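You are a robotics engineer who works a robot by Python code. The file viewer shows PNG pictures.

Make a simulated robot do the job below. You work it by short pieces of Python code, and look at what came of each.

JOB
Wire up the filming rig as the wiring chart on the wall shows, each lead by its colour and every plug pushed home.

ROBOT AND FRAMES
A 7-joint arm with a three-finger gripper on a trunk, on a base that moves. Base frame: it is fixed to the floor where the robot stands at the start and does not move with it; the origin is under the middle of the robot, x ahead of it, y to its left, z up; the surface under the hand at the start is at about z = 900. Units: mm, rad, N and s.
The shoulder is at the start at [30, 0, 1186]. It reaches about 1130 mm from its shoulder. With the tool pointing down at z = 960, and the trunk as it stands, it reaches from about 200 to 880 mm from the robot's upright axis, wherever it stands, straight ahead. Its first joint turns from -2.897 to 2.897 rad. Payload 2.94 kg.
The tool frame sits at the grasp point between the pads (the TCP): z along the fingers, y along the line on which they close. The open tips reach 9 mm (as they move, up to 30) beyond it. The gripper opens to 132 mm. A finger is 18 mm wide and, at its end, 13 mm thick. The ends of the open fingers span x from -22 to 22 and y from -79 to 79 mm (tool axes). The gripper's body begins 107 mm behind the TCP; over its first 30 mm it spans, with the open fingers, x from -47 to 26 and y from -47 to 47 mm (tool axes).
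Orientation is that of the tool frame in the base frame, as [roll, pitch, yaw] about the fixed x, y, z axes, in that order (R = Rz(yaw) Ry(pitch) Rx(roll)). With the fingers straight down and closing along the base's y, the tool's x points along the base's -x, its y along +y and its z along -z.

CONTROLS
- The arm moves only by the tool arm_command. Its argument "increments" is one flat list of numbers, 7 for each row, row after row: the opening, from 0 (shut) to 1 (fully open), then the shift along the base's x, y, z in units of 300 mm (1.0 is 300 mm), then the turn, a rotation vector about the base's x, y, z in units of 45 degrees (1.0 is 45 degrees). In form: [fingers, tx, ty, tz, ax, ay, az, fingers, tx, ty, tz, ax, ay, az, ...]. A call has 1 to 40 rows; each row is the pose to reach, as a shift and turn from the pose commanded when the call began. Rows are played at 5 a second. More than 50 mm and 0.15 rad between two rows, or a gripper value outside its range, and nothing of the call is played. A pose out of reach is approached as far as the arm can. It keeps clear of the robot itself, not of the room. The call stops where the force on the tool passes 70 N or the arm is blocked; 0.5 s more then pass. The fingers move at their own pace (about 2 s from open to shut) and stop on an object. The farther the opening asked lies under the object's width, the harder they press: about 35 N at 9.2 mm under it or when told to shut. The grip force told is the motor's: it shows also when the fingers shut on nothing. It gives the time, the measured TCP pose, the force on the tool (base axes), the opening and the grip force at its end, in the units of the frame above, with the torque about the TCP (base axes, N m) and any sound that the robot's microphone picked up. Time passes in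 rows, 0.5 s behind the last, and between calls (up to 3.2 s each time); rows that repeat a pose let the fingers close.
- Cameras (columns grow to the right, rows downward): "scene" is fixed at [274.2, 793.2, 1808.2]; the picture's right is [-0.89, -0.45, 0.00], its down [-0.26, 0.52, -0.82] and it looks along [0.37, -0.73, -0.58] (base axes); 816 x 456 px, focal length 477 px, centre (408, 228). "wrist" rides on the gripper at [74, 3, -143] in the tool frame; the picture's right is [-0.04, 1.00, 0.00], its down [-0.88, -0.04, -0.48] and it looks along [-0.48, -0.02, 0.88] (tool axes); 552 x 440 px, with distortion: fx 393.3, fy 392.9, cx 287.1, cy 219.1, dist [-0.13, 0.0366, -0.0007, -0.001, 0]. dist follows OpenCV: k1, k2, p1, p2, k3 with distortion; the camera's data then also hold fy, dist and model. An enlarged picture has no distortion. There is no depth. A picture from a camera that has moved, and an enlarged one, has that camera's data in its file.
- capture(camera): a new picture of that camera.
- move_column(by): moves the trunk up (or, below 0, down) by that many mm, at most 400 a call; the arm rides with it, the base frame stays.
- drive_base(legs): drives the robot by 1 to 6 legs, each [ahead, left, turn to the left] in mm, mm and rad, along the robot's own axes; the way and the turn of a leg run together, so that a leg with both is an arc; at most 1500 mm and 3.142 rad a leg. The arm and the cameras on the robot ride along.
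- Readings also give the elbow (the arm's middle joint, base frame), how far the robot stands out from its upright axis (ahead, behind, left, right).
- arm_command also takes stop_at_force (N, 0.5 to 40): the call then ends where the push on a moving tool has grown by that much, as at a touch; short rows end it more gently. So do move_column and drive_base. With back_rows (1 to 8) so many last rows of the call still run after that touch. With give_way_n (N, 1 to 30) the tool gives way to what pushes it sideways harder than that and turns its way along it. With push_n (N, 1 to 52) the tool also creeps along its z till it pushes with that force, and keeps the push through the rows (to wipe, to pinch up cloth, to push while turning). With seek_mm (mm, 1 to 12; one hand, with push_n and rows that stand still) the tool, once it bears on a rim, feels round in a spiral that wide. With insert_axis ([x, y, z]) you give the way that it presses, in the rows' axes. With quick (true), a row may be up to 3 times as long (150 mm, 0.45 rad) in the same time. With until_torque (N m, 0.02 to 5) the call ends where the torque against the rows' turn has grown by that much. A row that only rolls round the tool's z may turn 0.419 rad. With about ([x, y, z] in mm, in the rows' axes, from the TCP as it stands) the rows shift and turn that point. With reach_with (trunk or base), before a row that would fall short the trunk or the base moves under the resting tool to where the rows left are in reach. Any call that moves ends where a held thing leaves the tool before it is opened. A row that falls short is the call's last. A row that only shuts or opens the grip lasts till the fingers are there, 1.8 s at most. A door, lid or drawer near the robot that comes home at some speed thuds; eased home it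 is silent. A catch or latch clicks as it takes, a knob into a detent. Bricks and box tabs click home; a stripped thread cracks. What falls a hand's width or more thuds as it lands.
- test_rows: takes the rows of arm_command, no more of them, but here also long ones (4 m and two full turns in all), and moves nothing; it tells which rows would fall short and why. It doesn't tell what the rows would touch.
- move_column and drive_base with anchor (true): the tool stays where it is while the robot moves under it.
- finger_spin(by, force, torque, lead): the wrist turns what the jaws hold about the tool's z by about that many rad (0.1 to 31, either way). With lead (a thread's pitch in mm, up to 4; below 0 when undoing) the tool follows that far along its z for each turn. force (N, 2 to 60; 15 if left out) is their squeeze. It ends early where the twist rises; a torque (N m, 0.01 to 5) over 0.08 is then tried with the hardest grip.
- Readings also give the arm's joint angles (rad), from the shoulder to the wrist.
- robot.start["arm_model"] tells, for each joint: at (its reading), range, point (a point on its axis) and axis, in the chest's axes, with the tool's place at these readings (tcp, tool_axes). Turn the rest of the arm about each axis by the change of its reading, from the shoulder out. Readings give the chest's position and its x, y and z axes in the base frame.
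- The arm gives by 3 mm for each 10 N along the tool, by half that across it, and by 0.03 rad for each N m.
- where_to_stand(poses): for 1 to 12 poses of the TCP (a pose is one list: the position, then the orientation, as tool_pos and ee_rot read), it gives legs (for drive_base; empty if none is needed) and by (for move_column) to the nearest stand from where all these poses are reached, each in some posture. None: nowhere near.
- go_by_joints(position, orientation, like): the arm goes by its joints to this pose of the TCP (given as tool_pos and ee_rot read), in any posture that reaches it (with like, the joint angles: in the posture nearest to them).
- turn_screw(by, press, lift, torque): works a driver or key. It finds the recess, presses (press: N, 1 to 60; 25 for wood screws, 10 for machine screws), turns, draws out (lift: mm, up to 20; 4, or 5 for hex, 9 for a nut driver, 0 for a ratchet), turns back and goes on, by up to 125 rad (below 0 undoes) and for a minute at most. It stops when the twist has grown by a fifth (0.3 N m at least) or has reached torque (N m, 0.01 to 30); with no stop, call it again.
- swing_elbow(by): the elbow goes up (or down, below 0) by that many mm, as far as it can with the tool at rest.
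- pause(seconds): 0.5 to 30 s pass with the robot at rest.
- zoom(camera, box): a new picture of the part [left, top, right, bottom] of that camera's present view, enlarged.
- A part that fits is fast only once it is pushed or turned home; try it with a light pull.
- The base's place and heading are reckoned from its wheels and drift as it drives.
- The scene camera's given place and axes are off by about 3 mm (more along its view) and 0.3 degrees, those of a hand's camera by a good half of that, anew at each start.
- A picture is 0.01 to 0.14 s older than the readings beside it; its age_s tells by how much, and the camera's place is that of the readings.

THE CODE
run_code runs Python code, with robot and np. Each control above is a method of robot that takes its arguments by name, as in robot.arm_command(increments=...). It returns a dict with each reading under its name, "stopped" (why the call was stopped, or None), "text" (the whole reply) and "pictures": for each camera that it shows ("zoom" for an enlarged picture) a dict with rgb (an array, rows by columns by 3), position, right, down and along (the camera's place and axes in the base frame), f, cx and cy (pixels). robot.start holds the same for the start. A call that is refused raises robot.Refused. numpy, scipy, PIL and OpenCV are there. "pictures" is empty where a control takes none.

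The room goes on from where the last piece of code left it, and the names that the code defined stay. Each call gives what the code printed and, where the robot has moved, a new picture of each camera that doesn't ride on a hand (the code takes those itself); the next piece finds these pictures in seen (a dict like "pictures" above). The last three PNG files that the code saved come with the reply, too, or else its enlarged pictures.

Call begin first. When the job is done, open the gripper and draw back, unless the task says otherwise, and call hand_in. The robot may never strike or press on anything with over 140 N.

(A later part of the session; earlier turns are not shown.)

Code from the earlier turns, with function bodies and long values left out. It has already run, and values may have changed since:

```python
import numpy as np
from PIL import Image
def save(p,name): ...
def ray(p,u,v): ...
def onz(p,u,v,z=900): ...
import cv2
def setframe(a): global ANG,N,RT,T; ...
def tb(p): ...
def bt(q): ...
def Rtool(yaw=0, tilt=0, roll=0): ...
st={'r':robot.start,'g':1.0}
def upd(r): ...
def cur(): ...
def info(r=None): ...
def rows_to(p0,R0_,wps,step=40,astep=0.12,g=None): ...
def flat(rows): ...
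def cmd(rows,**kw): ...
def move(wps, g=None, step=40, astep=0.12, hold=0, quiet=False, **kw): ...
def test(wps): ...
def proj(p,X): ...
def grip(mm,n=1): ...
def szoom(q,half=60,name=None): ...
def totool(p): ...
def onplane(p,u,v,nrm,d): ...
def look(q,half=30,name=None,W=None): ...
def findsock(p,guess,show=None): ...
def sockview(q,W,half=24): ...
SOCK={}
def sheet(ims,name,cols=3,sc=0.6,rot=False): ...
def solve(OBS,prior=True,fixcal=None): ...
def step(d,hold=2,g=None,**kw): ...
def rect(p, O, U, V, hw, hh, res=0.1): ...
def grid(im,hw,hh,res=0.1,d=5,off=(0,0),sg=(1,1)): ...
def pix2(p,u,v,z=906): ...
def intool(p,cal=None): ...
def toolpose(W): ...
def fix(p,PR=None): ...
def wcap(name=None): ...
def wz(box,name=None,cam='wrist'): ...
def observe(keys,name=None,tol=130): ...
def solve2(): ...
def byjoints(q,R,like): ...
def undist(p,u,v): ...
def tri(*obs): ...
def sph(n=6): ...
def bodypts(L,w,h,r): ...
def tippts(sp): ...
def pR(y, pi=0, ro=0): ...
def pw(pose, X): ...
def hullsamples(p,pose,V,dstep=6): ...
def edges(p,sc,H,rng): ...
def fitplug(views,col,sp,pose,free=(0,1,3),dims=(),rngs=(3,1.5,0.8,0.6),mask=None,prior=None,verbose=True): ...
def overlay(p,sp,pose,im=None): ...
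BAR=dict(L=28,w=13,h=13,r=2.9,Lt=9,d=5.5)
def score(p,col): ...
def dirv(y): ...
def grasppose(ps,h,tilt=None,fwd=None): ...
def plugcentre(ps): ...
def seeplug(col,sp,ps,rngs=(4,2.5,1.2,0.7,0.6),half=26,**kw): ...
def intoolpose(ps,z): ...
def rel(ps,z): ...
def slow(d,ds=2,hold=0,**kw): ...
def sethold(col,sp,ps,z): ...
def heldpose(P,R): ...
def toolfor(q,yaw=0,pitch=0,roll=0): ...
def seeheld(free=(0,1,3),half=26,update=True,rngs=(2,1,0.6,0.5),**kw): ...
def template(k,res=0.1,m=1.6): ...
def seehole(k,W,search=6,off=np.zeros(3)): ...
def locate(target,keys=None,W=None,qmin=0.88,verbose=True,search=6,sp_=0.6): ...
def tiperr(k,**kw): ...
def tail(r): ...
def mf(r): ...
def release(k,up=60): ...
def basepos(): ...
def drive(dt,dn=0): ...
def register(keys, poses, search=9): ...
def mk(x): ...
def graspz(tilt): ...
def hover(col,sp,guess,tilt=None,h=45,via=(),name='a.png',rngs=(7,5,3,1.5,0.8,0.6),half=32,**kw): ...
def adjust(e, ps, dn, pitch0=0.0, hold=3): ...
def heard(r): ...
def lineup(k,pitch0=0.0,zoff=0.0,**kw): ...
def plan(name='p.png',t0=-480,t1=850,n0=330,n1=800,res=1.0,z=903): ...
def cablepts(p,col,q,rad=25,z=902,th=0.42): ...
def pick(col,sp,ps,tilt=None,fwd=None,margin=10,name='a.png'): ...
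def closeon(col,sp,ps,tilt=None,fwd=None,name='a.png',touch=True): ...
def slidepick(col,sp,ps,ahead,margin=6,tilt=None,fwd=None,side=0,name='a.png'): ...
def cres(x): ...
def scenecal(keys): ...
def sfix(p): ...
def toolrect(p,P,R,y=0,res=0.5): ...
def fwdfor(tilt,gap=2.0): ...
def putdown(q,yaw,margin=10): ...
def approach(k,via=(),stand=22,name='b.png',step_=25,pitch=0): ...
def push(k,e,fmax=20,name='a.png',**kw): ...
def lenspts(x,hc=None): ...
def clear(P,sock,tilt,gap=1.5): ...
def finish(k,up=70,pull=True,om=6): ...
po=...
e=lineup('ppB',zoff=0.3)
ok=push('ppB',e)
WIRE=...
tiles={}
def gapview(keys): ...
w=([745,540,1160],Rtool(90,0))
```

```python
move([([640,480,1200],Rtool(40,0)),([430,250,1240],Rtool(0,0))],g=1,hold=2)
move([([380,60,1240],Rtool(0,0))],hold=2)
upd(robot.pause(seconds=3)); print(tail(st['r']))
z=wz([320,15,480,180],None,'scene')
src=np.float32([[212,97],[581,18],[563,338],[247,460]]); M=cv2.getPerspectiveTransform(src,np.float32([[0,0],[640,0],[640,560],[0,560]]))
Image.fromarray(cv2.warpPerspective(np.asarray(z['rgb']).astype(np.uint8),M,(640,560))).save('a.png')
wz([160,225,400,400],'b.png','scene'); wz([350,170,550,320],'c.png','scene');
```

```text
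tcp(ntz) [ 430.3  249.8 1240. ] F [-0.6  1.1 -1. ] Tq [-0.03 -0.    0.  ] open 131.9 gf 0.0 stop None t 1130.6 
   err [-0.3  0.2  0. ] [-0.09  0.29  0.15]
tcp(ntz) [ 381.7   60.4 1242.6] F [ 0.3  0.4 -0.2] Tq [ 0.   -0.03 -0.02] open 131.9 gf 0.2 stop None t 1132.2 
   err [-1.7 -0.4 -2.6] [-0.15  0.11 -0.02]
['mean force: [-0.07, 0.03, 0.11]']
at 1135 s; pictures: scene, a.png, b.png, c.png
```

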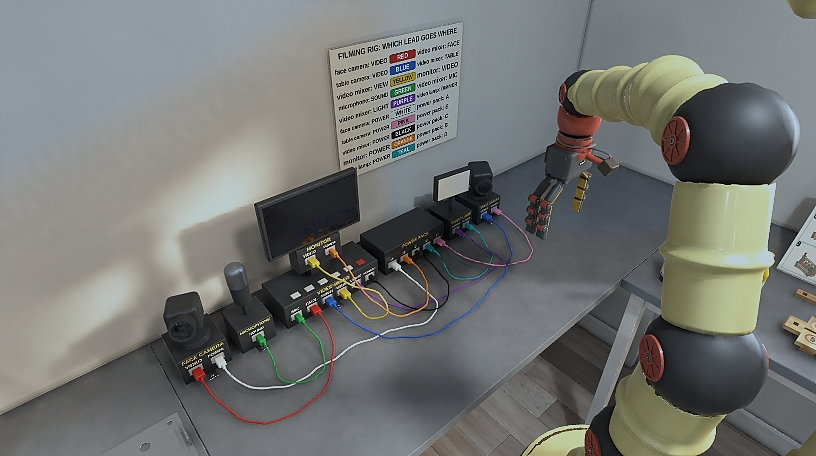

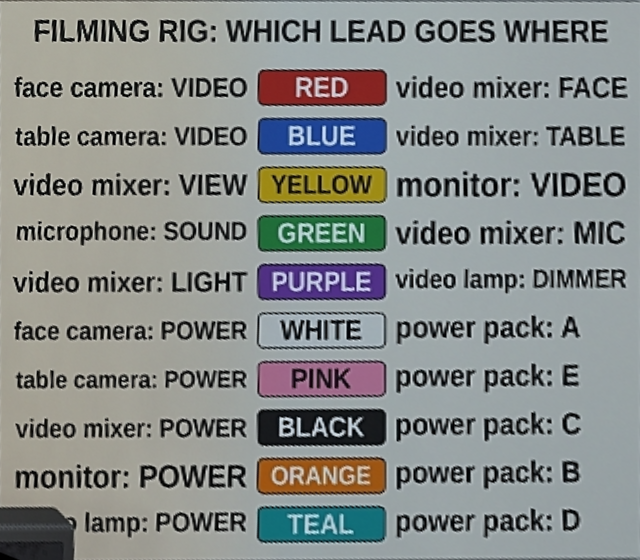

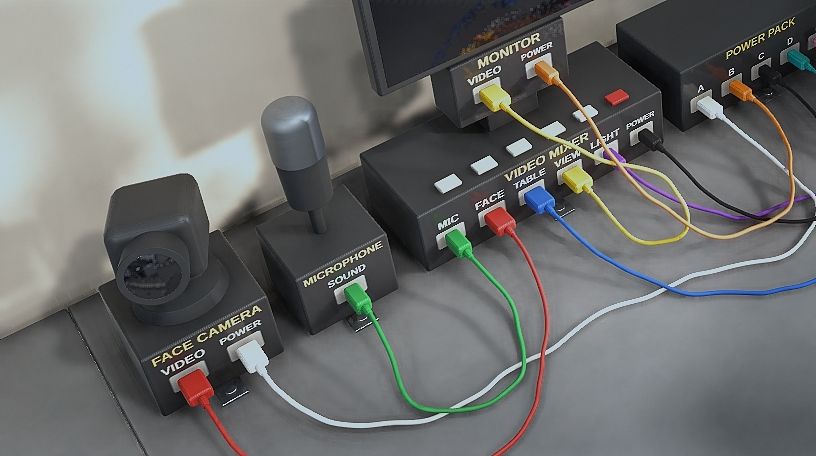

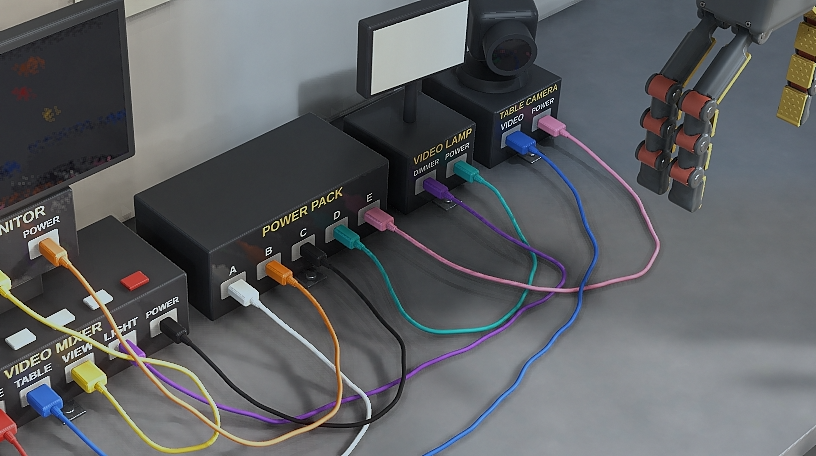

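Request:
hand_in()

```text
Handed in.
```

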